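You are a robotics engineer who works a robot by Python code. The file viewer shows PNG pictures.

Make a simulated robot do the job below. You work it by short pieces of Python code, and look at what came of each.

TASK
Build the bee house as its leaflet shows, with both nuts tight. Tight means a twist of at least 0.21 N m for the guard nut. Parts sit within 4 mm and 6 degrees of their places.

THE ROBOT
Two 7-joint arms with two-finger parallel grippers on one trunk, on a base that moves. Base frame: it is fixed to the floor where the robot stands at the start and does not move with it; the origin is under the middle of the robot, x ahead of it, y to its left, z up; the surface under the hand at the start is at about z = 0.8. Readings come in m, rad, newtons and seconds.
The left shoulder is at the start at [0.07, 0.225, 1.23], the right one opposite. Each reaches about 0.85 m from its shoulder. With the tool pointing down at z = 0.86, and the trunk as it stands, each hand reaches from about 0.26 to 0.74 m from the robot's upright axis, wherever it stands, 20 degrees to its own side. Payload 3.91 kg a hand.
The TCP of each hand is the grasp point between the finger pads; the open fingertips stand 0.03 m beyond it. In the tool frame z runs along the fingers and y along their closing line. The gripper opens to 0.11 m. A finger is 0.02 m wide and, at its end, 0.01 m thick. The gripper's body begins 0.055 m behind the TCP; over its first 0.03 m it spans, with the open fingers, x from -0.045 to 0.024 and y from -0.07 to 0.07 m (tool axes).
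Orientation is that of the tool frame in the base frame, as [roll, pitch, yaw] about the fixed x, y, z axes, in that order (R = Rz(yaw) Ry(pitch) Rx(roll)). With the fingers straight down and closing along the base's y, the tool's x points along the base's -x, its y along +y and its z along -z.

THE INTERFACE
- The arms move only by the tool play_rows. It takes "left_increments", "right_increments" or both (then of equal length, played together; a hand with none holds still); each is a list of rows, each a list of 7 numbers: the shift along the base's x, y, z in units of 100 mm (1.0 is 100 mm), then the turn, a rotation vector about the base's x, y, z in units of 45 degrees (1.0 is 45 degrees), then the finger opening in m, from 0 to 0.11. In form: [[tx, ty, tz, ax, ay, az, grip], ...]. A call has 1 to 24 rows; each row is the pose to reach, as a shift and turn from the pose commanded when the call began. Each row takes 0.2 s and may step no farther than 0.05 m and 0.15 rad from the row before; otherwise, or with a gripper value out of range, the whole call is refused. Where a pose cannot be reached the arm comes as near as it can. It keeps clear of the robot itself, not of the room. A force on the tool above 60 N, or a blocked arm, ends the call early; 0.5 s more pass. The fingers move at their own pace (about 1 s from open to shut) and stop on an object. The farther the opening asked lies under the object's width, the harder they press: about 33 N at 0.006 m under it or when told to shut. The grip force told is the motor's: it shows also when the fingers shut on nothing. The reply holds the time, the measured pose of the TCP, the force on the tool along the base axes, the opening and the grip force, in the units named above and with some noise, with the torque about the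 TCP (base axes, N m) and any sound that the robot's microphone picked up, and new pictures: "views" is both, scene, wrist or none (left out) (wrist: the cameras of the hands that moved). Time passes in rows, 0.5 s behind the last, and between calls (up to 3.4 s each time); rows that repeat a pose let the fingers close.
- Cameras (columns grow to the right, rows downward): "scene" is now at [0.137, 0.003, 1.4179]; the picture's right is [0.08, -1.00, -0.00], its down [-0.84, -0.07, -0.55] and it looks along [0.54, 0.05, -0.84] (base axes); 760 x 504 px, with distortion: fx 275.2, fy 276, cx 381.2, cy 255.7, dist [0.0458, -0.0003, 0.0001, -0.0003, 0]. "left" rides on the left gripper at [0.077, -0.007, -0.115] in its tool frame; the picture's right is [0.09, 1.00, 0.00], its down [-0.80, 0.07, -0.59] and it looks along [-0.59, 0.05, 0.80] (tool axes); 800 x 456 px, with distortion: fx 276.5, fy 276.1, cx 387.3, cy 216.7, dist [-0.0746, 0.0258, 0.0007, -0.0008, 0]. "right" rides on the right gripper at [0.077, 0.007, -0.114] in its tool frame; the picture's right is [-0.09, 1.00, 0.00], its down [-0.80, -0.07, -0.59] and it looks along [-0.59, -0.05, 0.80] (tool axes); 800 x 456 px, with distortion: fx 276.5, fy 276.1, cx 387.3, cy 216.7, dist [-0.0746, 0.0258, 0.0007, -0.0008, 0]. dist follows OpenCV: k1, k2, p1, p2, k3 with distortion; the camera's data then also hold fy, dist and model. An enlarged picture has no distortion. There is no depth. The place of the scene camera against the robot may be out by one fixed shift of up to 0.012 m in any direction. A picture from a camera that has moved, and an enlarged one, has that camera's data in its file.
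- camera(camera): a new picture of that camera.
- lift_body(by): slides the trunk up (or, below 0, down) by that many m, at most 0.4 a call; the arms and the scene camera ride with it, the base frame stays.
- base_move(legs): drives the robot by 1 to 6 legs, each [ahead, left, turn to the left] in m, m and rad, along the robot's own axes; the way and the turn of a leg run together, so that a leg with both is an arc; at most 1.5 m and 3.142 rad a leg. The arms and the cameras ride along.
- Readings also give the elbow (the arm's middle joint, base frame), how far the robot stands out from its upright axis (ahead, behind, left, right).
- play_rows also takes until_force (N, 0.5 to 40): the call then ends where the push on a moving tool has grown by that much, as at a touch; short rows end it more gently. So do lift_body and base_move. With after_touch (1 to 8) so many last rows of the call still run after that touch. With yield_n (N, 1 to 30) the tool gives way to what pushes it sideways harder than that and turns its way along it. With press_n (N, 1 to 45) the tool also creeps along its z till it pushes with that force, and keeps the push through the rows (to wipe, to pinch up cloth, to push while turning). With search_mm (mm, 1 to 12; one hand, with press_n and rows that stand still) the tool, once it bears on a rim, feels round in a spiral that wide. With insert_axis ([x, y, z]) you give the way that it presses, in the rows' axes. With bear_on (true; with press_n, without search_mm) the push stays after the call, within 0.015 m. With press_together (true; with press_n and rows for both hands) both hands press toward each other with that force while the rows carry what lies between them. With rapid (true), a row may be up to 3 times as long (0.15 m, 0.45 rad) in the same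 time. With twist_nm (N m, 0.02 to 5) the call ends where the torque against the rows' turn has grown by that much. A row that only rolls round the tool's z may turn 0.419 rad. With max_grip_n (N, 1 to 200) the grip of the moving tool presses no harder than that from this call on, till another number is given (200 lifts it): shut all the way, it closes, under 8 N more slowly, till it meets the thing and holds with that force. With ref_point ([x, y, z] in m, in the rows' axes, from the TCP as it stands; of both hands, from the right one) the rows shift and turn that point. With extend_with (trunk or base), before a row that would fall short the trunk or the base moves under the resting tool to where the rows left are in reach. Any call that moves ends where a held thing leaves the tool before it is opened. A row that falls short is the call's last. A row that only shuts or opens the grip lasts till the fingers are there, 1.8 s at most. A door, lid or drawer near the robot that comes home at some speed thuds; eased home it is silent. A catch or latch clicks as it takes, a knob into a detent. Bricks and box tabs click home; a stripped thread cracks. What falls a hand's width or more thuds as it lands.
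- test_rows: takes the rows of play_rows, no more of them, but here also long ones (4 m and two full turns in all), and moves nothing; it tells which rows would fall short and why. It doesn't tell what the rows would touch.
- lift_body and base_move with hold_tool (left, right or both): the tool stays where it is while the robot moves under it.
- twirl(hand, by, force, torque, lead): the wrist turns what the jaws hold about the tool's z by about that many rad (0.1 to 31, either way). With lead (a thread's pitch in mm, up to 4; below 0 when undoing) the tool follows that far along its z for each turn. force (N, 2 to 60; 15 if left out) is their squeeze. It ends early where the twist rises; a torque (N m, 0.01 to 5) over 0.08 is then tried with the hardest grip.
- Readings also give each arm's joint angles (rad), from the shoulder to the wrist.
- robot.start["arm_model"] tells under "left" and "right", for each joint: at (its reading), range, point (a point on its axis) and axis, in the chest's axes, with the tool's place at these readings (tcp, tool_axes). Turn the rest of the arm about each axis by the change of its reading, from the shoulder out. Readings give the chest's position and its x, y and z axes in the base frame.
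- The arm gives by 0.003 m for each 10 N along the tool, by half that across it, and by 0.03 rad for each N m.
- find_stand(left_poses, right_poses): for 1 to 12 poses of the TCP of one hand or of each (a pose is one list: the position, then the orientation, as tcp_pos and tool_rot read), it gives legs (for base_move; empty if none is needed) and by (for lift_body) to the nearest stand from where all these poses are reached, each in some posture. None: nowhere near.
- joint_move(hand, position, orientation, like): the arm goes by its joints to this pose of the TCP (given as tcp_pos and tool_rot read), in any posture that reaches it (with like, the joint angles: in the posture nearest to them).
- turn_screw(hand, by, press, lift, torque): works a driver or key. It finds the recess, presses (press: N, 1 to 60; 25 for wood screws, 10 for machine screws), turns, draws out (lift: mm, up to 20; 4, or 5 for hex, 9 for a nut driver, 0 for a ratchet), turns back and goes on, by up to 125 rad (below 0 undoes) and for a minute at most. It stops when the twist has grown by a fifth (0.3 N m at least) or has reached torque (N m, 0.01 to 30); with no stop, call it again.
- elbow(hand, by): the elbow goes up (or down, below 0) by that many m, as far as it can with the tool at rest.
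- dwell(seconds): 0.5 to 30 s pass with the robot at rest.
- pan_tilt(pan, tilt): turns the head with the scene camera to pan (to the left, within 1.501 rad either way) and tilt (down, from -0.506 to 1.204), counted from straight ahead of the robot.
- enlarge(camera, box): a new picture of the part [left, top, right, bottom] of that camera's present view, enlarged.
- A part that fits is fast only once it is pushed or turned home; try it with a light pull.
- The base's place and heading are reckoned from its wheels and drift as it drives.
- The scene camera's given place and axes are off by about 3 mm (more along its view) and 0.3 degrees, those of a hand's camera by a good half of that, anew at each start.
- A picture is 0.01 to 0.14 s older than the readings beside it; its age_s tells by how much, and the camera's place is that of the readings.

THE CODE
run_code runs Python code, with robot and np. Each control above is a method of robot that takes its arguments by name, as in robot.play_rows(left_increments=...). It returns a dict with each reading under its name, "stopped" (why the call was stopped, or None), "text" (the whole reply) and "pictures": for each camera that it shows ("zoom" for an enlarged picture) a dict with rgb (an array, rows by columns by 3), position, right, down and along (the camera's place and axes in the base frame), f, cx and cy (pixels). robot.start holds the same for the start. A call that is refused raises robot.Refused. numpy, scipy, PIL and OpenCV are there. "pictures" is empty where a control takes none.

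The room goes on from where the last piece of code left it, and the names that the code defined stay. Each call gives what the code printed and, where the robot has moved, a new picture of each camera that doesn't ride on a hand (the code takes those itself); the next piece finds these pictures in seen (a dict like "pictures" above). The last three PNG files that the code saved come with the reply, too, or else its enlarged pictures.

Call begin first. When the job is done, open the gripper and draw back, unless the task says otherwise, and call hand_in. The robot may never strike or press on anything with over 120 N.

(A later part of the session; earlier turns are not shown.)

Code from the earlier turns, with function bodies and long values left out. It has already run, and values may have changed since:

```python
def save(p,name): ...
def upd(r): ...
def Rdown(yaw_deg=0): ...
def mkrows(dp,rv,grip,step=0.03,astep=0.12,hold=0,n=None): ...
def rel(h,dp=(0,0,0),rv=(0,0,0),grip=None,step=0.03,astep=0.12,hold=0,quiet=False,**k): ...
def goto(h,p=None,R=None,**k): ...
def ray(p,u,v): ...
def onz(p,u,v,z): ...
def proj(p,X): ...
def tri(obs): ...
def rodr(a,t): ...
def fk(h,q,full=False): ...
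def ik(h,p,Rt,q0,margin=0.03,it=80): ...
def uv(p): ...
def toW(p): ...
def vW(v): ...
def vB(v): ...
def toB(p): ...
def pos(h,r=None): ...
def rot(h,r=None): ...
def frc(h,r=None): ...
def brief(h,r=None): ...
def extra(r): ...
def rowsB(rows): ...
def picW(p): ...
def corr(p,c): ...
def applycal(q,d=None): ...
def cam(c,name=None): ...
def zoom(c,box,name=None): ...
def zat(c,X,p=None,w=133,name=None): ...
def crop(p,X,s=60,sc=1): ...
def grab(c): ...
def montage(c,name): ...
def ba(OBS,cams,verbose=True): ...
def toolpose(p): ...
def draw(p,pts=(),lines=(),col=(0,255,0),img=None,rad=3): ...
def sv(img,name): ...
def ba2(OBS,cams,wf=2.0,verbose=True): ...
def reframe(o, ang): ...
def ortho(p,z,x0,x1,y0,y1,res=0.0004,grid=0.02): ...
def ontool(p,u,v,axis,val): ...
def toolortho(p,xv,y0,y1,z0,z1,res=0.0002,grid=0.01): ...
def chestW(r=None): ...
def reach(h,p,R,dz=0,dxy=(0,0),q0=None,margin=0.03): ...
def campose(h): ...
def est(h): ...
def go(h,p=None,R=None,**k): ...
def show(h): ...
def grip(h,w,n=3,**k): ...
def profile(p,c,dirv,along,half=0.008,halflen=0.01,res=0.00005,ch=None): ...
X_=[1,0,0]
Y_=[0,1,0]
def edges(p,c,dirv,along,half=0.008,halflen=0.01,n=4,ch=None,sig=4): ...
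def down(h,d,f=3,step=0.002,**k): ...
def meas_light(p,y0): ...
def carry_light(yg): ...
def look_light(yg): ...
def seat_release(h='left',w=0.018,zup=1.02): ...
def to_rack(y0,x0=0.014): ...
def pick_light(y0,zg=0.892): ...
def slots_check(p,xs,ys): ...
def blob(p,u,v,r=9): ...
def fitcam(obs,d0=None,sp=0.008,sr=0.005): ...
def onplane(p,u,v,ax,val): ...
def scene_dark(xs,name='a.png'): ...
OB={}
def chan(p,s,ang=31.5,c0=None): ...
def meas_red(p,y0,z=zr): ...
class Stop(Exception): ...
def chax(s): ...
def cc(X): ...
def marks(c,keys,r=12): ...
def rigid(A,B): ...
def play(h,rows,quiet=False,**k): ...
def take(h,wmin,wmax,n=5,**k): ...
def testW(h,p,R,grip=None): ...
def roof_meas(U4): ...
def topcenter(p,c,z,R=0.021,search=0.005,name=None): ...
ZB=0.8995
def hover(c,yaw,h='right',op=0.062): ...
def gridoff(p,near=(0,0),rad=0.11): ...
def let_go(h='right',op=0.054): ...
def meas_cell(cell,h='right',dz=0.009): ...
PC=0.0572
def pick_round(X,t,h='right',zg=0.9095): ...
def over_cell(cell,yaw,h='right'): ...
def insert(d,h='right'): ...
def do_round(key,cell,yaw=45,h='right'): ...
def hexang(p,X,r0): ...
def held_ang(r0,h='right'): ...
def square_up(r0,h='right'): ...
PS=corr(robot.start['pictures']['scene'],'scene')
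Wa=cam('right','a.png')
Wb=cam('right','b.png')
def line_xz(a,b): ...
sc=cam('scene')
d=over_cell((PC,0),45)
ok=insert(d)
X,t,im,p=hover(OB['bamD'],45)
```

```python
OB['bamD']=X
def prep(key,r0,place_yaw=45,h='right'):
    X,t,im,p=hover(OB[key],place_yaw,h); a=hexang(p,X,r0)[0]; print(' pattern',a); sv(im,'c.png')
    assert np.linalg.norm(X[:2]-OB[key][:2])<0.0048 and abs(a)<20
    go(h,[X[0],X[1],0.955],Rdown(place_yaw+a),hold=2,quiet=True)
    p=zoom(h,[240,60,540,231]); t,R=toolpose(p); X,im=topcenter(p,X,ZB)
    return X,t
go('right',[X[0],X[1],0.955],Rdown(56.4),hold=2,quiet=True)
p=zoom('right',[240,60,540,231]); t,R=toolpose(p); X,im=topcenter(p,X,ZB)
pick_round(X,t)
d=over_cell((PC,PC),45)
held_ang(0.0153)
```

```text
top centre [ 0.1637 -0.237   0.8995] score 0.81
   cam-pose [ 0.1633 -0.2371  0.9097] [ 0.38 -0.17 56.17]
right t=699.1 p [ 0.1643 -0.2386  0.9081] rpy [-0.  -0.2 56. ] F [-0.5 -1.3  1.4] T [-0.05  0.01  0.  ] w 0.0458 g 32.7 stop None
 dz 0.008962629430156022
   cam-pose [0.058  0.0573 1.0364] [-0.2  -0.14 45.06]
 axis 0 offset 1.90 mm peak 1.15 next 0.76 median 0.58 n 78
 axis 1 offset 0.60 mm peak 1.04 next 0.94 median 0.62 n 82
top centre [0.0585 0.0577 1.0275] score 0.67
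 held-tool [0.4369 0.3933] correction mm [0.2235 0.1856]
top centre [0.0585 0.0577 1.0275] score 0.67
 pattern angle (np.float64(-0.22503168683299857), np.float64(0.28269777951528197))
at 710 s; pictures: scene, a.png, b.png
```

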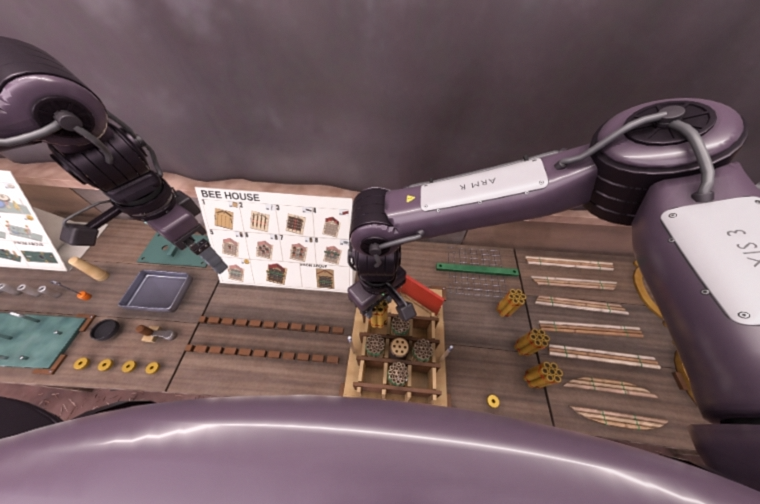

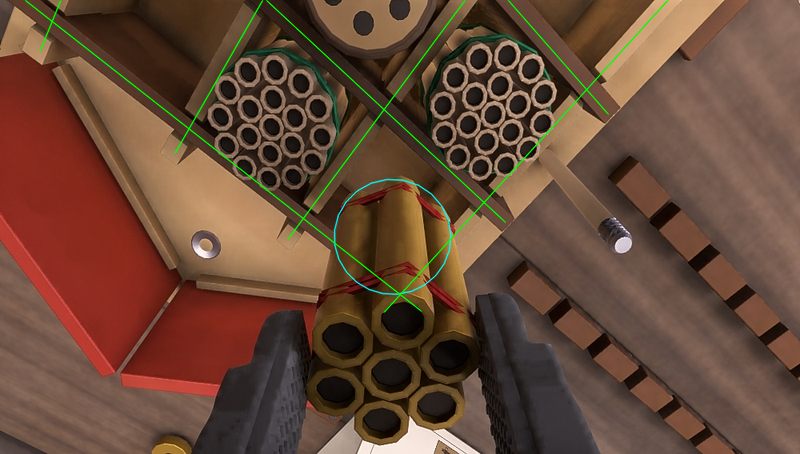

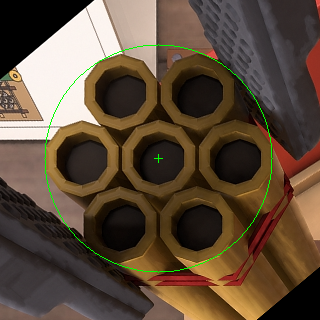

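```python
def finish(d,r0,h='right'):
    assert np.abs(d).max()<0.0045
    ok=insert(d,h); print('inserted',ok)
    zoom(h,[210,30,570,235],'c.png')
    if not ok: raise Stop('not down')
    square_up(r0,h); let_go(h)
finish(d,0.0153)
X,t=prep('bamC',0.0153); pick_round(X,t)
d=over_cell((PC,-PC),45)
finish(d,0.0153)
```

```text
right t=714.4 p [0.0585 0.0559 0.9864] rpy [-0.3 -0.2 44.9] F [ 0.2 -0.4 -0.7] T [-0.01 -0.    0.02] w 0.0458 g 33.5 stop None
   cam-pose [0.0568 0.0578 0.9885] [-0.19 -0.13 45.07]
right t=718.5 p [0.0572 0.0551 0.9209] rpy [-0.1 -0.2 44.9] F [ 0.1  0.8 -1.5] T [0.07 0.03 0.02] w 0.0458 g 32.5 stop stopped in row 17 (right hand): the force on the tool changed by as much as was asked; the commanded pose now lies on the row's line, as far along as the tool got
  >> stopped in row 17 (right hand): the force on the tool changed by as much as was asked; the commanded pose now lies on the row's line, as far along as the tool got
   cam-pose [0.0571 0.0574 0.9232] [-0.   -0.08 45.1 ]
 top at 0.9131009134248432
inserted True
top centre [0.0575 0.0578 0.9143] score 0.78
 pattern angle (np.float64(-0.48447867443005493), np.float64(0.29206840681454366))
right t=719.1 p [0.0571 0.0552 0.9208] rpy [-0.1 -0.2 44.9] F [-1.2 -1.1  2.7] T [ 0.01  0.   -0.01] w 0.0458 g 32.6 stop None
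   cam-pose [ 0.1677 -0.311   0.9541] [-0.05 -0.15 44.93]
top centre [ 0.1689 -0.3122  0.8995] score 0.80
 pattern 3.548030568418918
top centre [ 0.1673 -0.3128  0.8995] score 0.78
   cam-pose [ 0.1683 -0.3131  0.9089] [ 0.01 -0.08 48.57]
right t=732.5 p [ 0.1674 -0.3134  0.9094] rpy [ 0.   0.1 48.6] F [ 0.1 -0.7  1.9] T [0.02 0.   0.01] w 0.0462 g 32.3 stop None
 dz 0.010098780771844673
   cam-pose [ 0.0585 -0.0573  1.0371] [ 0.16 -0.05 44.93]
 axis 0 offset 0.60 mm peak 1.16 next 1.03 median 0.66 n 93
 axis 1 offset -0.40 mm peak 1.45 next 1.00 median 0.72 n 97
top centre [ 0.0591 -0.0567  1.027 ] score 0.77
 held-tool [0.5863 0.6257] correction mm [-1.1662 -1.1549]
right t=746.7 p [ 0.0563 -0.0607  0.9867] rpy [ 0.1 -0.1 44.9] F [-0.4  0.3 -0.4] T [-0.01  0.02 -0.03] w 0.0462 g 33.5 stop None
   cam-pose [ 0.0551 -0.0588  0.9883] [ 0.13  0.07 45.02]
right t=750.8 p [ 0.0573 -0.0596  0.9229] rpy [ 0.2 -0.1 44.9] F [-0.3 -0.7 -0.4] T [-0.02 -0.01 -0.04] w 0.0462 g 33.1 stop stopped in row 17 (right hand): the force on the tool changed by as much as was asked; the commanded pose now lies on the row's line, as far along as the tool got
  >> stopped in row 17 (right hand): the force on the tool changed by as much as was asked; the commanded pose now lies on the row's line, as far along as the tool got
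   cam-pose [ 0.0564 -0.0573  0.9248] [ 0.23 -0.01 44.96]
 top at 0.9137536111072275
inserted True
top centre [ 0.057  -0.0567  0.9147] score 0.77
 pattern angle (np.float64(-0.04878550680547197), np.float64(0.26405231567249465))
right t=751.4 p [ 0.0573 -0.0596  0.9228] rpy [ 0.1 -0.1 44.9] F [-0.7  0.1  2.4] T [-0.03  0.02  0.  ] w 0.0462 g 33.2 stop None
at 755 s; pictures: scene, a.png, c.png, b.png
```

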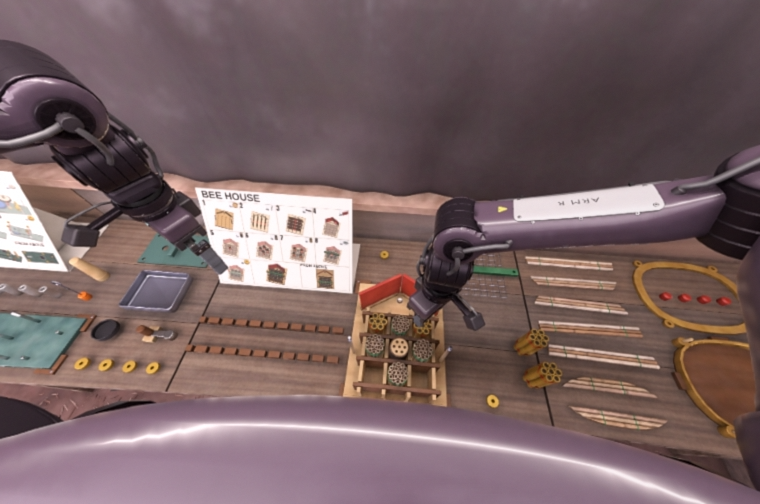

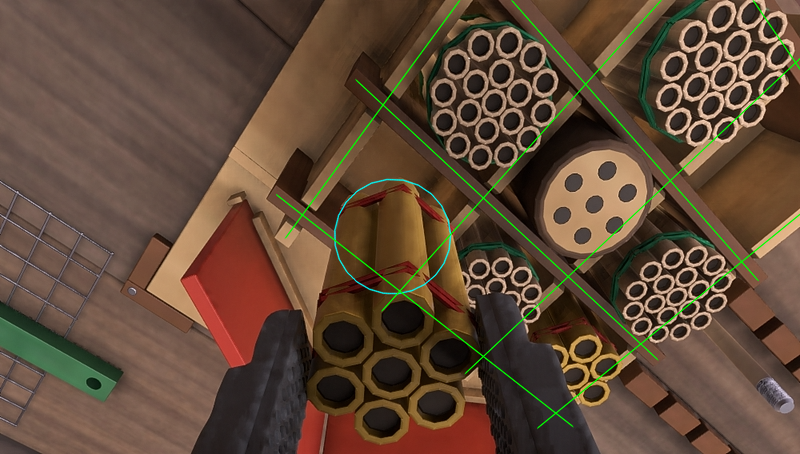

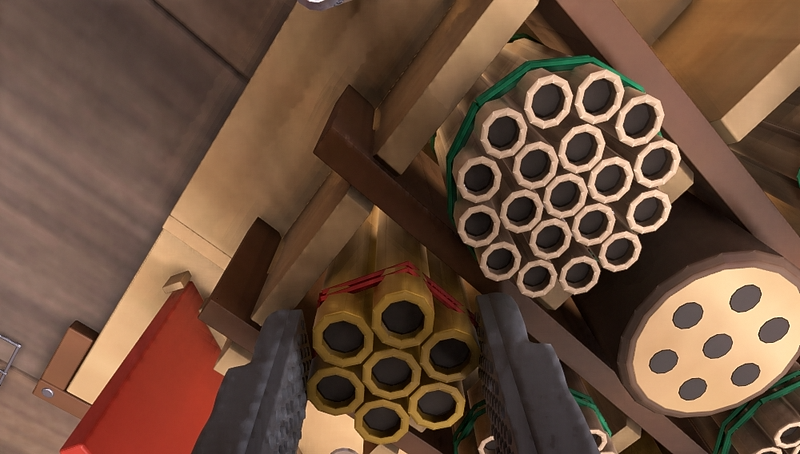

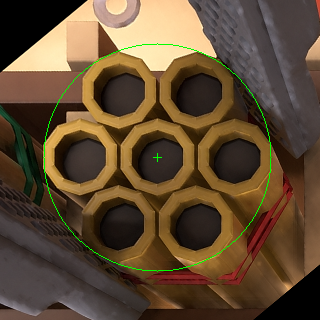

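```python
X,t=prep('bamB',0.0153); pick_round(X,t)
d=over_cell((-PC,PC),45)
finish(d,0.0153)
```

```text
cam-pose [ 0.0616 -0.3451  0.9554] [-0.18  0.09 44.97]
top centre [ 0.0611 -0.3465  0.8995] score 0.80
 pattern 0.23648153268711128
top centre [ 0.0599 -0.3469  0.8995] score 0.80
   cam-pose [ 0.06   -0.346   0.9088] [ 0.34 -0.23 44.88]
right t=764.6 p [ 0.0602 -0.3484  0.9083] rpy [ 0.1 -0.2 44.8] F [1.2 0.1 0.4] T [-0.02 -0.   -0.01] w 0.0461 g 32.8 stop None
 dz 0.008946494160962049
   cam-pose [-0.0583  0.0586  1.0357] [-0.54  0.08 44.88]
 axis 0 offset -1.20 mm peak 1.20 next 0.82 median 0.69 n 99
 axis 1 offset 0.00 mm peak 1.53 next 1.22 median 0.72 n 99
top centre [-0.0578  0.0589  1.0267] score 0.75
 held-tool [0.4506 0.3312] correction mm [-1.1614 -0.9543]
right t=782.8 p [-0.0592  0.0564  0.9882] rpy [-0.5  0.1 44.8] F [-0.1 -0.  -0.2] T [0.03 0.02 0.  ] w 0.0461 g 32.8 stop None
   cam-pose [-0.0589  0.0571  0.9874] [-0.57  0.14 44.86]
right t=786.9 p [-0.0588  0.0564  0.923 ] rpy [-0.5  0.1 44.8] F [-0.3  0.1 -0.4] T [-0.01 -0.01 -0.05] w 0.0461 g 33.2 stop stopped in row 17 (right hand): the force on the tool changed by as much as was asked; the commanded pose now lies on the row's line, as far along as the tool got
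  >> stopped in row 17 (right hand): the force on the tool changed by as much as was asked; the commanded pose now lies on the row's line, as far along as the tool got
   cam-pose [-0.0585  0.0596  0.9235] [-0.56  0.12 44.89]
 top at 0.9143115415837496
inserted True
top centre [-0.058   0.0599  0.9146] score 0.75
 pattern angle (np.float64(0.04779766166163706), np.float64(0.2731463752808364))
right t=787.5 p [-0.0592  0.0563  0.9229] rpy [-0.5  0.1 44.8] F [ 1.  -0.6  2. ] T [ 0.05 -0.04  0.02] w 0.0461 g 32.9 stop None
at 791 s; pictures: scene, a.png, c.png, b.png
```

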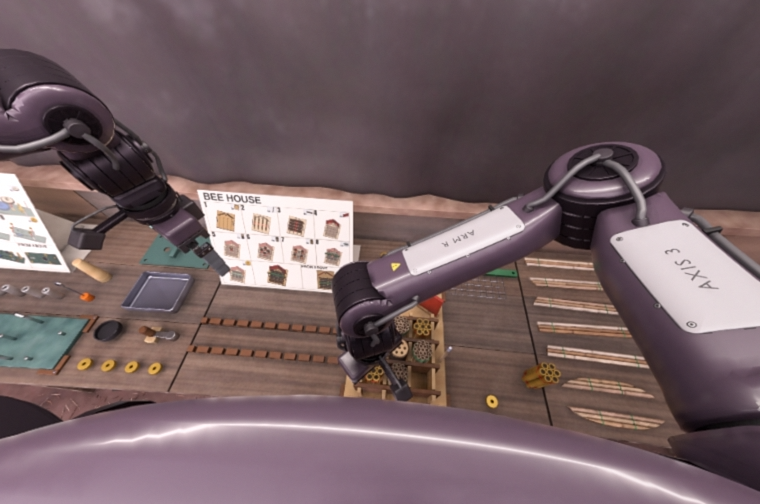

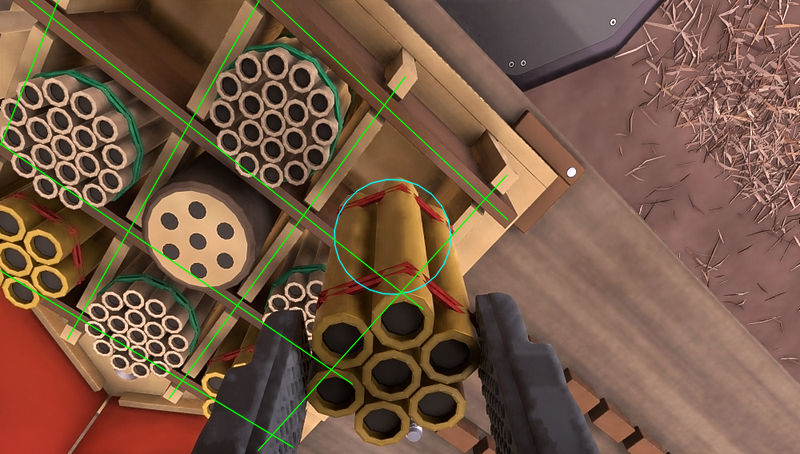

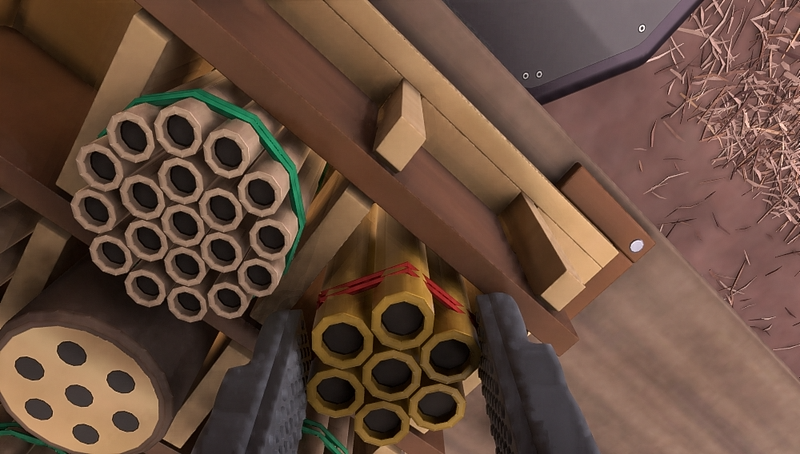

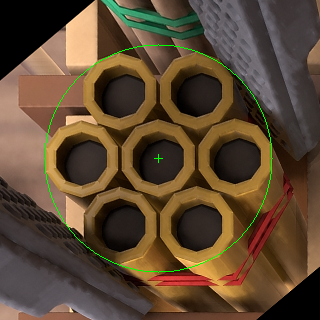

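```python
X,t=prep('bamA',0.0153); pick_round(X,t)
d=over_cell((-PC,-PC),45)
finish(d,0.0153)
```

```text
cam-pose [-0.0189 -0.3569  0.955 ] [ 0.15 -0.05 45.01]
top centre [-0.018  -0.357   0.8995] score 0.77
 pattern 0.233782779197646
top centre [-0.0178 -0.3558  0.8995] score 0.76
   cam-pose [-0.0176 -0.3547  0.9087] [ 0.08  0.24 45.32]
right t=800.7 p [-0.018  -0.3572  0.9088] rpy [-0.1  0.  45.2] F [-0.6 -0.1  0.7] T [-0.    0.05 -0.01] w 0.0461 g 33.1 stop None
 dz 0.00912439974002599
   cam-pose [-0.0581 -0.0569  1.0357] [-0.14  0.08 44.71]
 axis 0 offset -2.10 mm peak 1.26 next 0.84 median 0.71 n 104
 axis 1 offset -0.10 mm peak 1.45 next 0.94 median 0.82 n 104
top centre [-0.0583 -0.0572  1.0266] score 0.71
 held-tool [-0.193  -0.2249] correction mm [-1.0592  0.1248]
right t=815.7 p [-0.0581 -0.057   0.9881] rpy [ 0.2 -0.1 44.7] F [-0.5  0.6  0.6] T [0.02 0.01 0.  ] w 0.0461 g 33.0 stop None
   cam-pose [-0.0595 -0.0569  0.989 ] [ 0.29 -0.06 44.77]
right t=819.9 p [-0.057  -0.058   0.9223] rpy [ 0.2  0.  44.6] F [ 1.4 -0.4  0.8] T [-0.03 -0.03 -0.01] w 0.0461 g 32.5 stop stopped in row 17 (right hand): the force on the tool changed by as much as was asked; the commanded pose now lies on the row's line, as far along as the tool got
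  >> stopped in row 17 (right hand): the force on the tool changed by as much as was asked; the commanded pose now lies on the row's line, as far along as the tool got
   cam-pose [-0.0584 -0.0569  0.9229] [ 0.25  0.01 44.69]
 top at 0.9134582682218274
inserted True
top centre [-0.0586 -0.0571  0.9137] score 0.78
 pattern angle (np.float64(-0.7201864642178833), np.float64(0.25816585045701734))
right t=820.5 p [-0.0572 -0.058   0.9223] rpy [ 0.  -0.1 44.7] F [0.4 0.6 0.4] T [ 0.02 -0.03 -0.01] w 0.0461 g 33.2 stop None
at 824 s; pictures: scene, a.png, c.png, b.png
```

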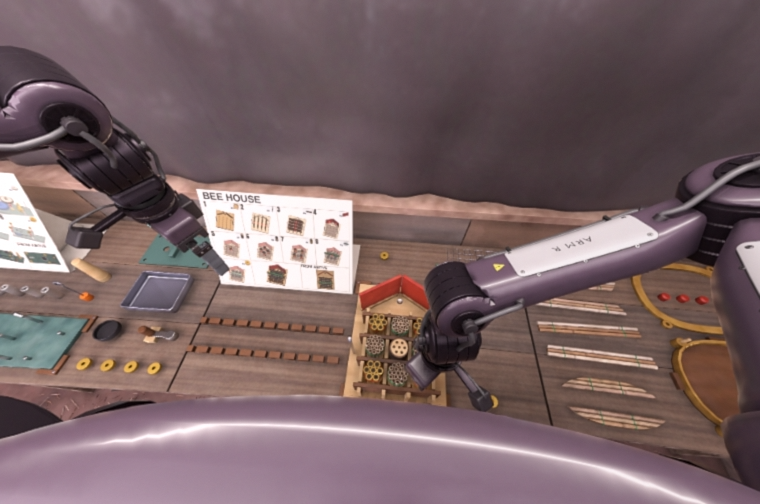

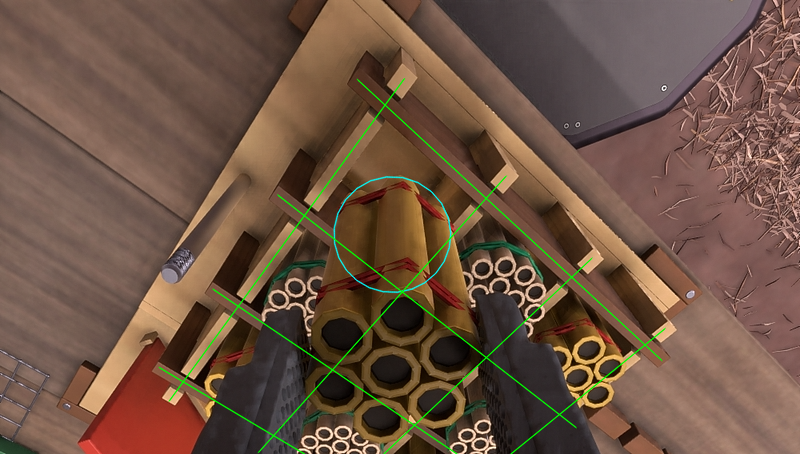

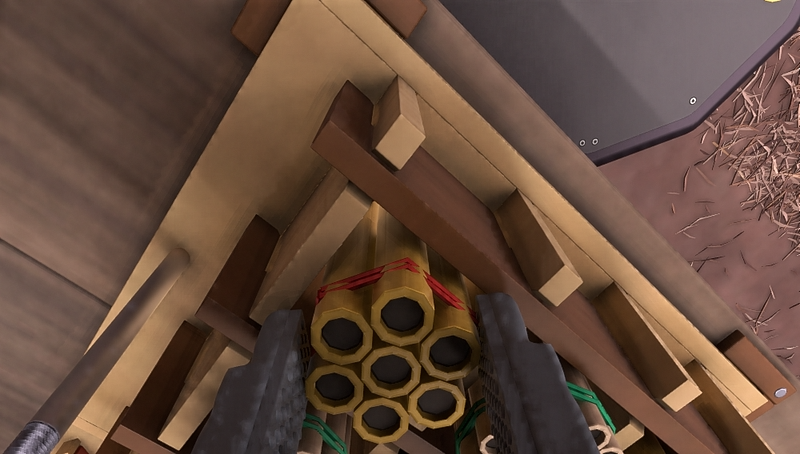

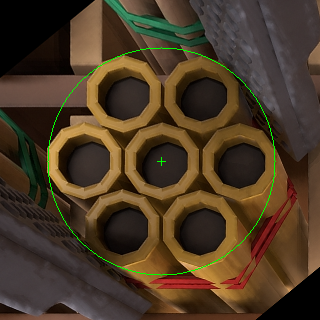

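```python
go('right',[0.0,-0.10,1.08],Rdown(90),grip=0.11,hold=3,quiet=True)
Ya=zoom('right',[220,10,560,204],'a.png')
go('right',[0.0,-0.02,1.08],Rdown(90),hold=3,quiet=True)
Yb=zoom('right',[220,0,560,194])
import io,contextlib
for i in (1,0,-1):
    for j in (1,0,-1):
        c=np.array([i*PC,j*PC,0.915])
        with contextlib.redirect_stdout(io.StringIO()):
            a,_=topcenter(Ya,c,0.915,R=0.017,search=0.004); b,_=topcenter(Yb,c,0.915,R=0.017,search=0.004)
        X,e=tri([(Ya,*proj(Ya,a)[0]),(Yb,*proj(Yb,b)[0])]); print(i,j,((X-c)*1000).round(1),e,round(hexang(Ya,a,0.013 if i==j==0 else 0.0153 if i*j else 0.0095)[0],1))
go('right',[0.22,-0.24,1.06],Rdown(0),hold=3,quiet=True)
Ga=zoom('right',[190,0,590,228],'b.png')
go('right',[0.27,-0.32,1.06],Rdown(90),hold=3,quiet=True)
Gb=zoom('right',[190,0,590,228],'c.png')
```

```text
code85:7: RuntimeWarning: invalid value encountered in divide
  g=np.tanh(g/ (0.5*g.std()))
1 1 [-1.7 -5.1  6.2] [0.28, 0.28] -9.9
1 0 [-1.2 -2.4  1.6] [0.19, 0.19] -2.0
1 -1 [-2.2 -1.4  3. ] [0.1, 0.1] -0.2
0 1 [ 0.3  1.2 -1.4] [0.3, 0.3] -4.0
0 0 [-1.7 -2.3  1.5] [0.1, 0.1] -0.3
0 -1 [-1.5 -1.5  2.2] [0.0, 0.0] -0.5
-1 1 [ 0.8 -6.3  7.8] [0.57, 0.57] 4.5
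-1 0 [-1.9 -2.5  1.5] [0.0, 0.0] 0.4
-1 -1 [-2.  -1.1  2.2] [0.0, 0.0] -0.5
at 836 s; pictures: scene, a.png, b.png, c.png
```

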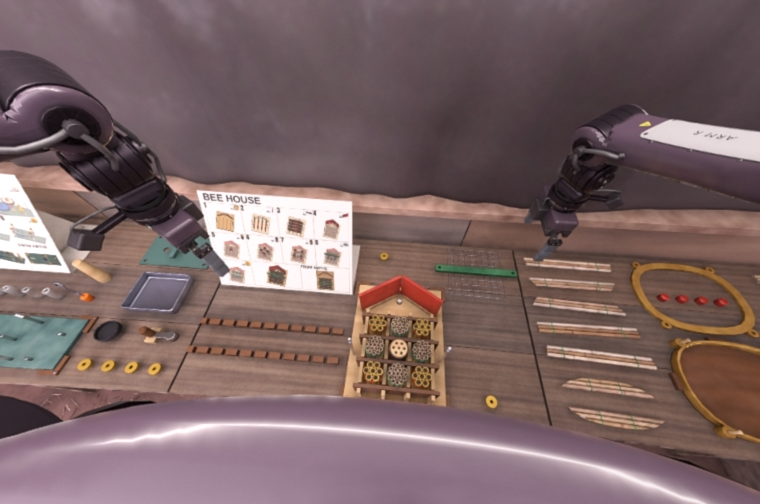

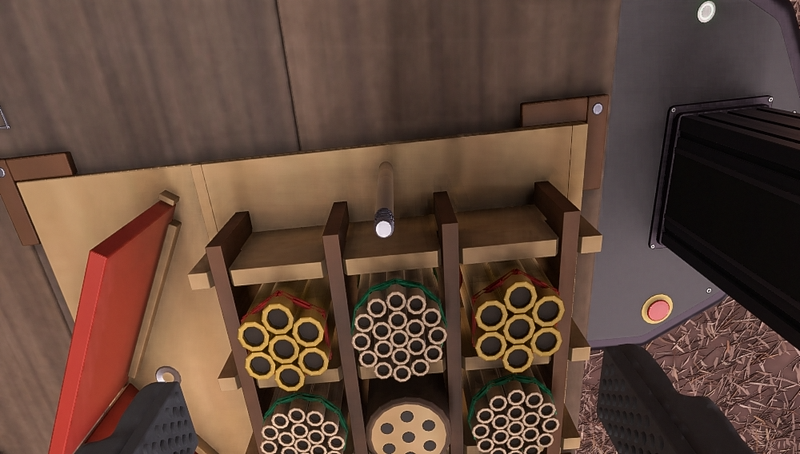

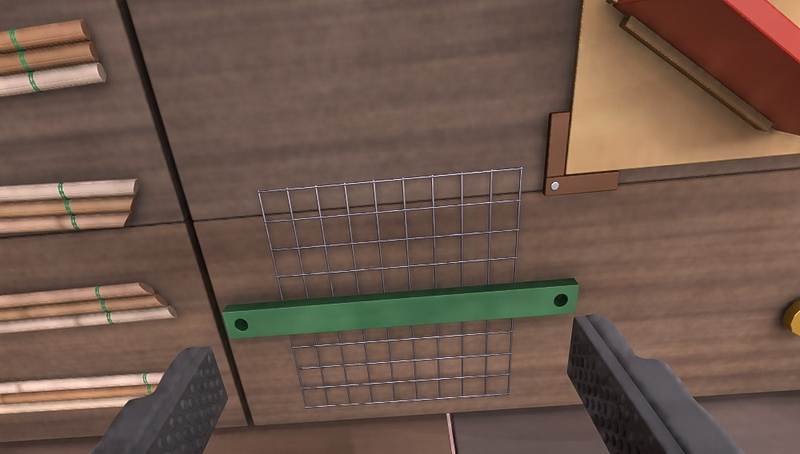

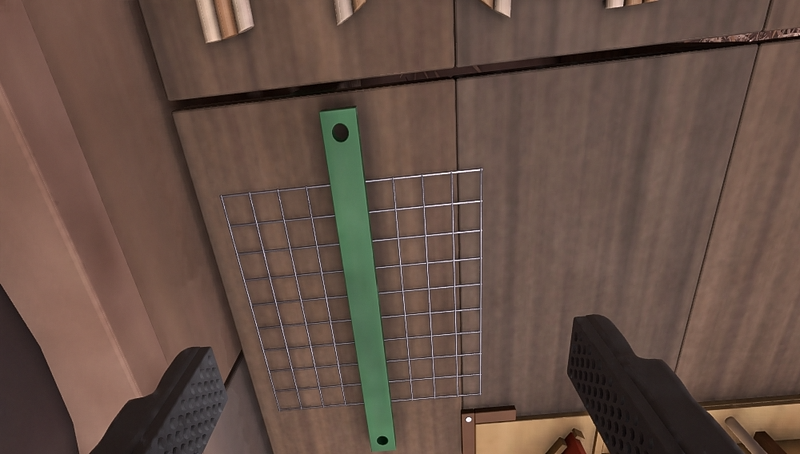

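```python
hR=tri([(Ga,241,325),(Gb,340,132)]); hL=tri([(Ga,561,300),(Gb,382,440)]); print(hR,hL,np.linalg.norm(hR[0]-hL[0]))
print('mesh',tri([(Ga,258,191),(Gb,482,169)]),tri([(Ga,521,167),(Gb,481,395)]),tri([(Ga,304,407),(Gb,221,196)]))
zb=(hR[0][2]+hL[0][2])/2
for q in [(320,111),(357,108),(371,451),(395,449)]: print(onz(Gb,*q,zb))
print('hole dia',edges(Gb,hR[0],X_,Y_,half=0.008,halflen=0.001,n=2),edges(Gb,hR[0],Y_,X_,half=0.008,halflen=0.001,n=2))
print('ledge',line_xz((Wa,131,153),(Gb,55,130)),line_xz((Wb,257,110),(Gb,55,130)),line_xz((PS,440,124),(Gb,55,130)),line_xz((PS,440,112),(Gb,15,130)))
go('left',[0.0,0.30,1.08],Rdown(-90),quiet=True)
go('left',[0.0,0.10,1.08],Rdown(-90),hold=3,quiet=True)
Ya=zoom('left',[220,10,560,204],'a.png')
go('left',[0.0,0.04,1.08],Rdown(-90),hold=3,quiet=True)
Yb=zoom('left',[220,0,560,194],'b.png')
for i in (1,0,-1):
    for j in (1,0):
        c=np.array([i*PC,j*PC,0.915])
        with contextlib.redirect_stdout(io.StringIO()):
            a,_=topcenter(Ya,c,0.915,R=0.012,search=0.004); b,_=topcenter(Yb,c,0.915,R=0.012,search=0.004)
        X,e=tri([(Ya,*proj(Ya,a)[0]),(Yb,*proj(Yb,b)[0])]); print(i,j,((X-c)*1000).round(1),e,round(hexang(Yb,b,0.013 if i==j==0 else 0.0153 if i*j else 0.0095)[0],1))
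go('left',[0.03,0.35,1.12],Rdown(-40),quiet=True)
```

```text
(array([ 0.2974, -0.3607,  0.8156]), [0.2, 0.2]) (array([ 0.2976, -0.1251,  0.8132]), [0.23, 0.23]) 0.23557687709743258
mesh (array([ 0.2101, -0.3299,  0.8023]), [0.19, 0.19]) (array([ 0.2099, -0.1571,  0.8028]), [0.26, 0.26]) (array([ 0.3833, -0.3306,  0.8014]), [0.73, 0.73])
[ 0.3075 -0.3726  0.8144]
[ 0.2854 -0.372   0.8144]
[ 0.3083 -0.1151  0.8144]
[ 0.287  -0.1153  0.8144]
hole dia [(292.24, -86), (302.39, 83)] [(-365.71, -83), (-355.76, 88)]
ledge [ 0.3713 -0.0615  0.9846] [ 0.324  -0.1634  1.0671] [0.3991 0.0009 0.9363] [0.3898 0.0061 0.9757]
1 1 [ 0.2 -2.8 -6.9] [0.68, 0.68] -0.3
1 0 [  4.9  -9.5 -19.6] [1.41, 1.41] -0.7
0 1 [ 0.2 -0.5 -7.3] [0.8, 0.8] 0.6
0 0 [ 3.4 -1.3 -7.3] [0.8, 0.8] 29.9
-1 1 [-3.4 -3.3 -8.8] [0.88, 0.88] 0.2
-1 0 [-4.3 -4.9 -8.3] [0.88, 0.88] 0.4
at 845 s; pictures: scene, a.png, b.png
```

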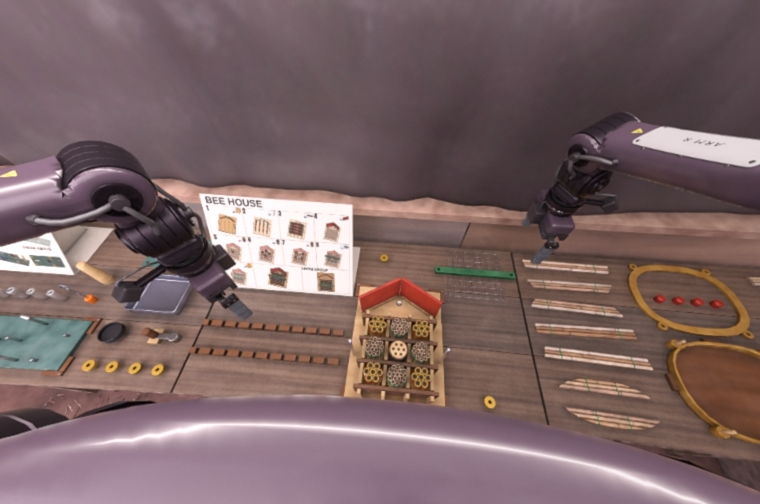

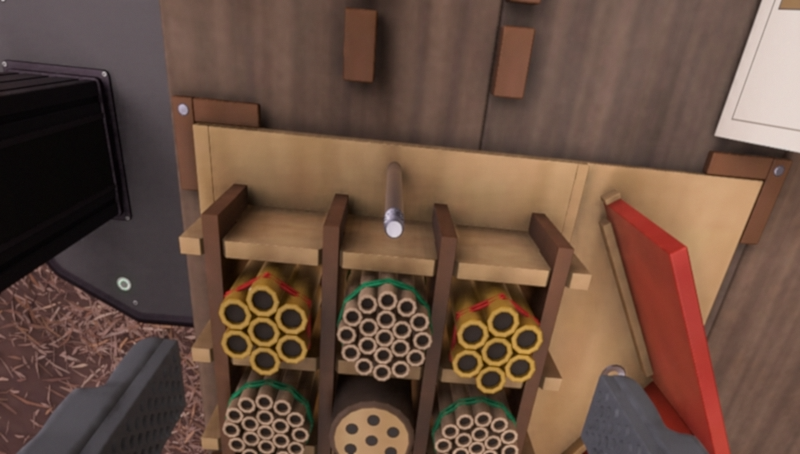

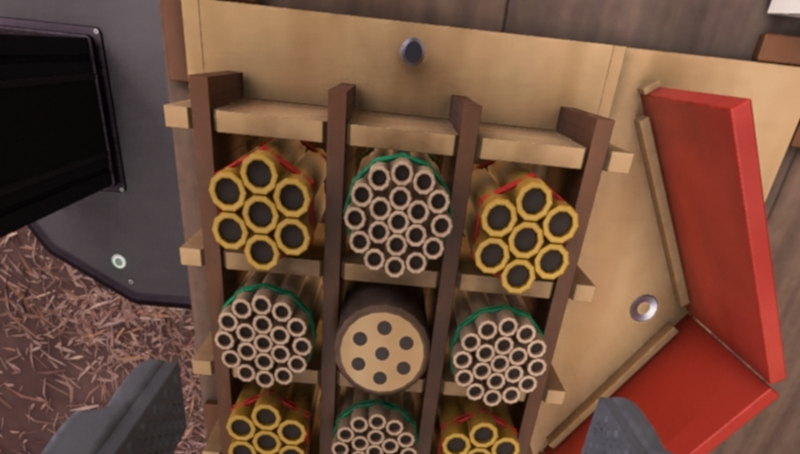

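```python
go('right',[0.27,-0.20,1.12],Rdown(90),hold=3,quiet=True)
Gc=zoom('right',[130,0,400,154],'a.png')
go('right',[0.18,-0.20,1.0],Rdown(90),hold=3,quiet=True)
Gd=zoom('right',[0,0,330,188],'b.png')
sc=cam('scene'); Gs=zat('scene',[0.39,-0.05,0.96],sc,w=126,name='c.png')
```

```text
at 849 s; pictures: scene, a.png, b.png, c.png
```

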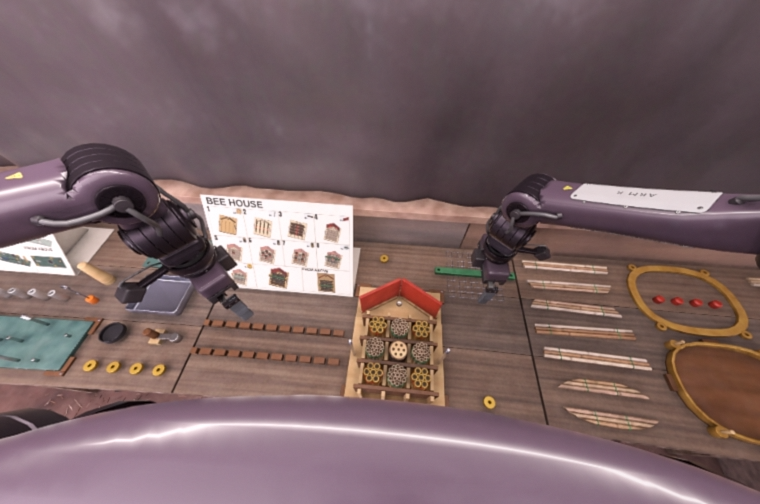

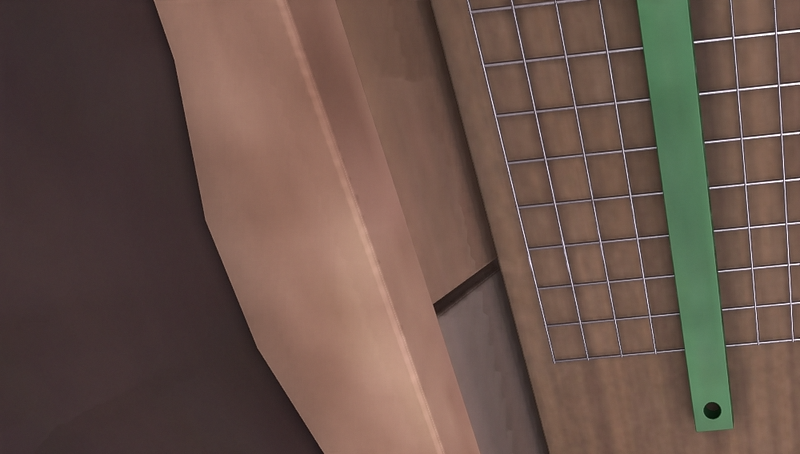

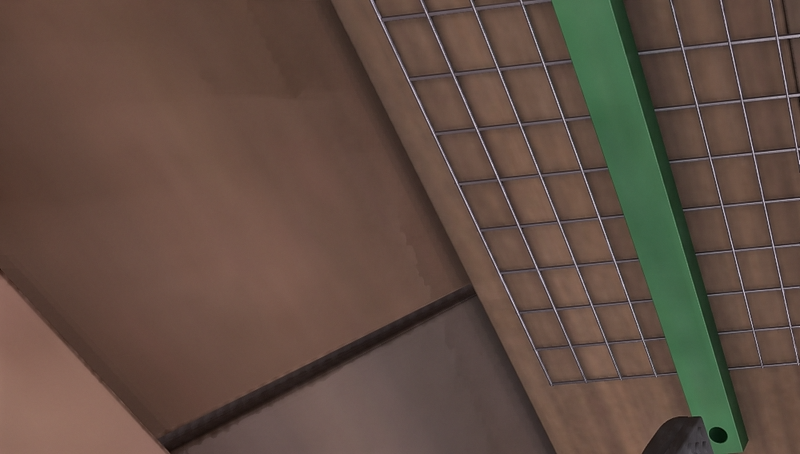

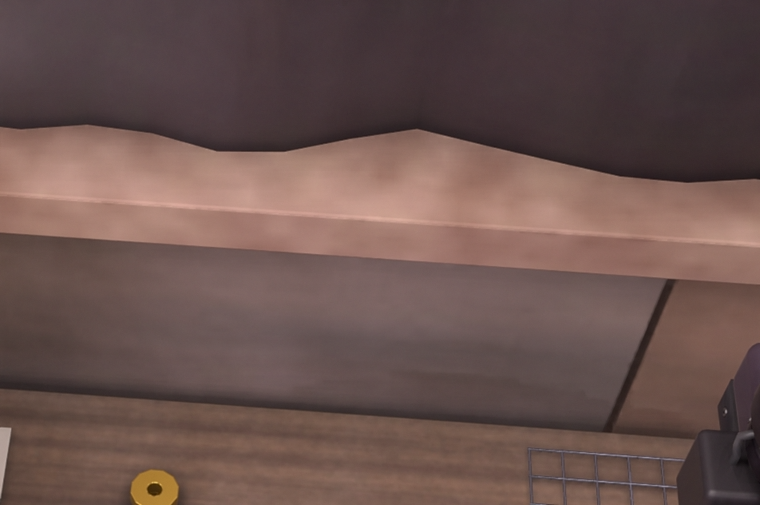

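```python
print('low',line_xz((Gc,403,200),(Gs,668,278)),line_xz((Gc,403,200),(Gd,80,360)),line_xz((Gd,80,360),(Gs,668,278)))
print('top',line_xz((Gc,354,200),(Gs,668,238)))
print('tarp',line_xz((Gc,257,345),(Gs,688,183)))
for dz in (0,-0.05,-0.1,-0.15):
    s=''
    for p_,yw in [([0.2975,-0.243,0.835],90),([0.2975,-0.243,1.0],90),([0,0,0.95],90),([0.0,0,1.03],90)]:
        s+=' %d'%(reach('right',p_,Rdown(yw),dz)[1]*1000)
    print(dz,s)
```

```text
low [ 0.3652 -0.2555  0.9834] [ 0.3661 -0.2553  0.9812] [ 0.3687 -0.2392  0.9793]
top [ 0.3668 -0.2586  1.0105]
tarp [ 0.4216 -0.2212  0.9919]
0  36 0 0 0
-0.05  10 0 0 0
-0.1  0 0 0 0
-0.15  0 0 0 0
at 849 s; pictures: none, as the robot has not moved
```

```python
go('right',[0.18,-0.243,1.12],Rdown(90),grip=0.038,quiet=True)
go('left',[0.03,0.35,1.19],Rdown(-40),quiet=True)
r=upd(robot.lift_body(by=-0.11)); brief('right'); brief('left')
go('right',[0.245,-0.243,0.98],Rdown(90),quiet=True)
go('right',[0.245,-0.243,0.851],Rdown(90),step=0.015,hold=2); show('right')
testW('right',[0.2975,-0.243,0.835],Rdown(90))
Ge=zoom('right',[190,0,590,228],'a.png')
sc=cam('scene'); zat('scene',[0.30,-0.243,0.93],sc,w=200,name='c.png');
```

```text
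right t=853.3 p [ 0.1809 -0.2434  1.0103] rpy [-0.1  0.1 90. ] F [ 0.6 -0.4 -0.5] T [ 0.02  0.03 -0.05] w 0.0378 g 0.1 stop None
left t=853.3 p [0.0301 0.3517 1.0811] rpy [ -0.4   0.  -40.2] F [0.7 0.4 0.4] T [ 0.    0.02 -0.03] w 0.1098 g 0.1 stop None
right t=856.7 p [ 0.2449 -0.2434  0.85  ] rpy [ 0.1  0.2 90. ] F [-0.4  0.3  0.4] T [ 0.   -0.01  0.03] w 0.0378 g 0.1 stop None
   cam-pose [ 0.2427 -0.2434  0.8507] [ 0.18  0.36 90.12]
every row is in reach
at 857 s; pictures: scene, a.png, c.png
```

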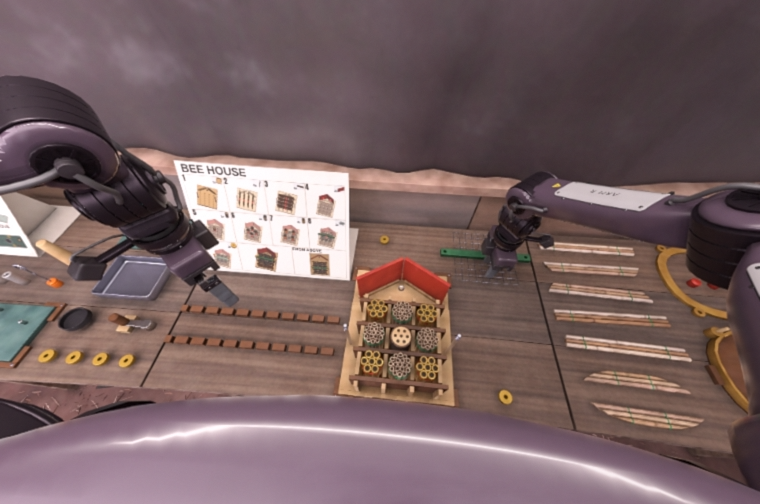

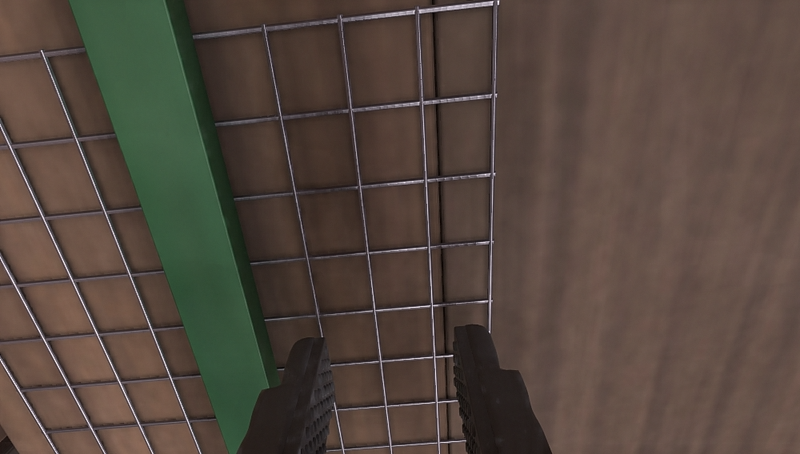

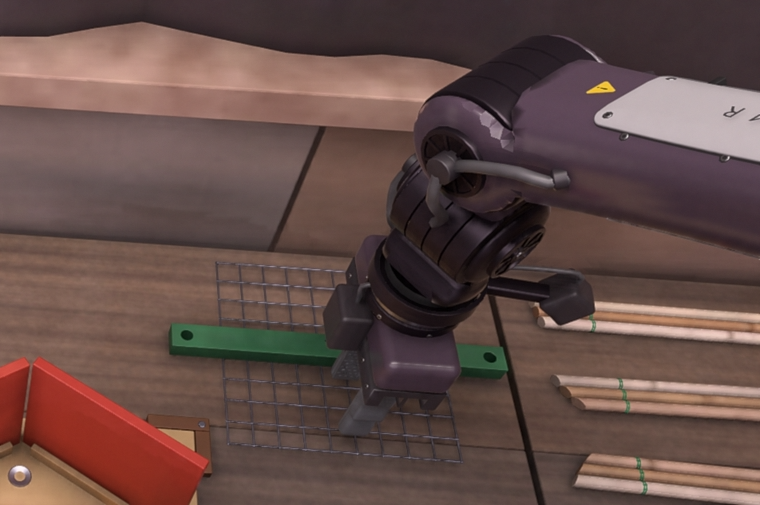

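```python
for y in (-0.30,-0.26): print(edges(Ge,[0.2975,y,0.8145],X_,Y_,half=0.016,halflen=0.006,n=3))
r=go('right',[0.297,-0.243,0.851],Rdown(90),step=0.004,until_force=3,hold=2); show('right')
Ge=zoom('right',[190,0,590,228],'a.png')
for y in (-0.315,-0.29,-0.26): print(edges(Ge,[0.2975,y,0.8145],X_,Y_,half=0.016,halflen=0.006,n=3))
sc=cam('scene'); zat('scene',[0.30,-0.243,0.93],sc,w=200,name='c.png');
```

```text
[(285.7, 77), (286.3, -17), (307.2, -29)]
[(285.45, 76), (286.1, -17), (306.85, -18)]
right t=860.3 p [ 0.2988 -0.2428  0.8512] rpy [-0.3 -0.3 90. ] F [-0.4 -0.2  0.7] T [0.05 0.01 0.  ] w 0.0378 g 0.1 stop None
   cam-pose [ 0.2986 -0.242   0.8505] [-0.27 -0.14 90.11]
[(287.1, 69), (308.65, -67), (309.55, 13)]
[(287.1, 66), (308.55, -58), (309.5, 11)]
[(287.05, 57), (308.35, -49), (309.6, 8)]
at 860 s; pictures: scene, a.png, c.png
```

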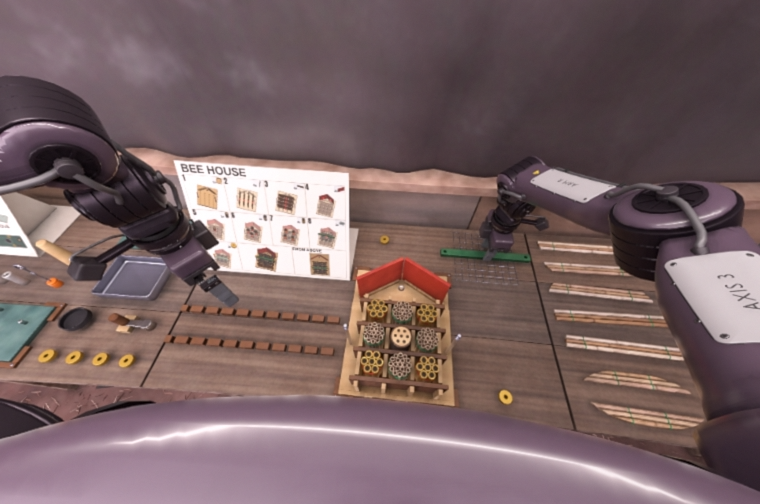

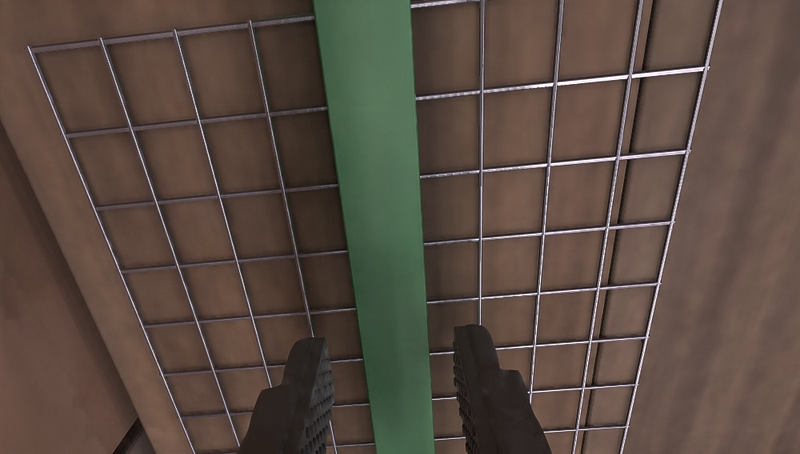

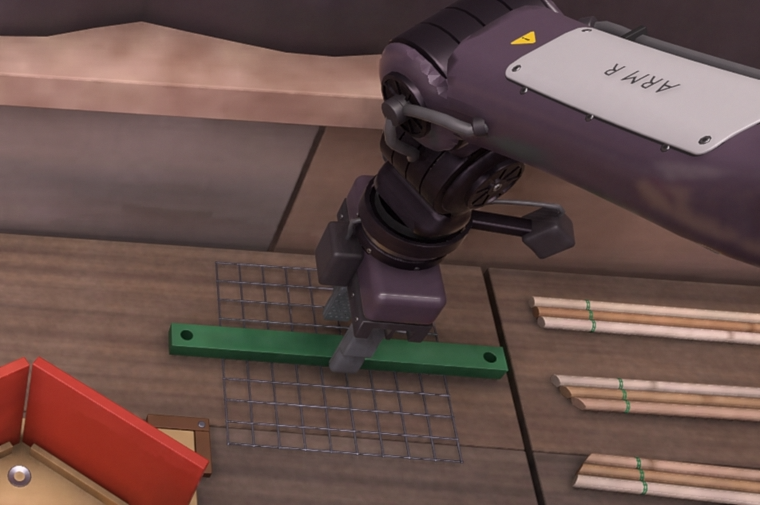

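```python
t,R=toolpose(Ge); m=onz(Ge,30,47,0.802); print('mesh edge',m,'centre y',m[1]+0.0864,'tool',t)
rel('right',[-0.0008,m[1]+0.0864-t[1],0],(Rdown(90.1)*R.inv()).as_rotvec(),hold=1,quiet=True)
r=down('right',0.021,f=2.5,step=0.0015)
rel('right',[0,0,0.001],hold=1)
take('right',0.018,0.024); show('right'); ZG=est('right')[0][2]
rel('right',[0,0,0.012],step=0.003,hold=3); show('right')
Gf=zoom('right',[190,0,590,228],'a.png')
```

```text
mesh edge [ 0.3834 -0.3291  0.802 ] centre y -0.24268326134726878 tool [ 0.2986 -0.242   0.8505]
right t=864.9 p [ 0.2988 -0.2443  0.8314] rpy [ 0.2 -0.2 90. ] F [0.1 0.4 0.5] T [-0.02 -0.04  0.04] w 0.0381 g 0.3 stop stopped in row 14 (right hand): the force on the tool changed by as much as was asked; the commanded pose now lies on the row's line, as far along as the tool got
  >> stopped in row 14 (right hand): the force on the tool changed by as much as was asked; the commanded pose now lies on the row's line, as far along as the tool got
   cam-pose [ 0.2964 -0.2415  0.8328] [ 0.2  -0.15 90.15]
right t=865.3 p [ 0.2978 -0.245   0.8332] rpy [ 0.2 -0.2 89.9] F [-0.6 -0.7 -0.5] T [ 0.02  0.01 -0.01] w 0.0381 g 0.1 stop None
right t=867.1 p [ 0.298  -0.2445  0.8332] rpy [ 0.3 -0.1 89.9] F [ 0.5 -0.1  0.1] T [ 0.08 -0.02  0.01] w 0.021 g 33.0 stop None
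   cam-pose [ 0.2967 -0.2423  0.833 ] [ 0.37 -0.12 90.08]
right t=868.6 p [ 0.2977 -0.2443  0.8445] rpy [ 0.3 -0.1 89.9] F [ 0.5  0.  -0.9] T [-0.01  0.01  0.01] w 0.021 g 32.6 stop None
   cam-pose [ 0.2972 -0.2437  0.8465] [ 0.36 -0.1  90.07]
at 869 s; pictures: scene, a.png
```

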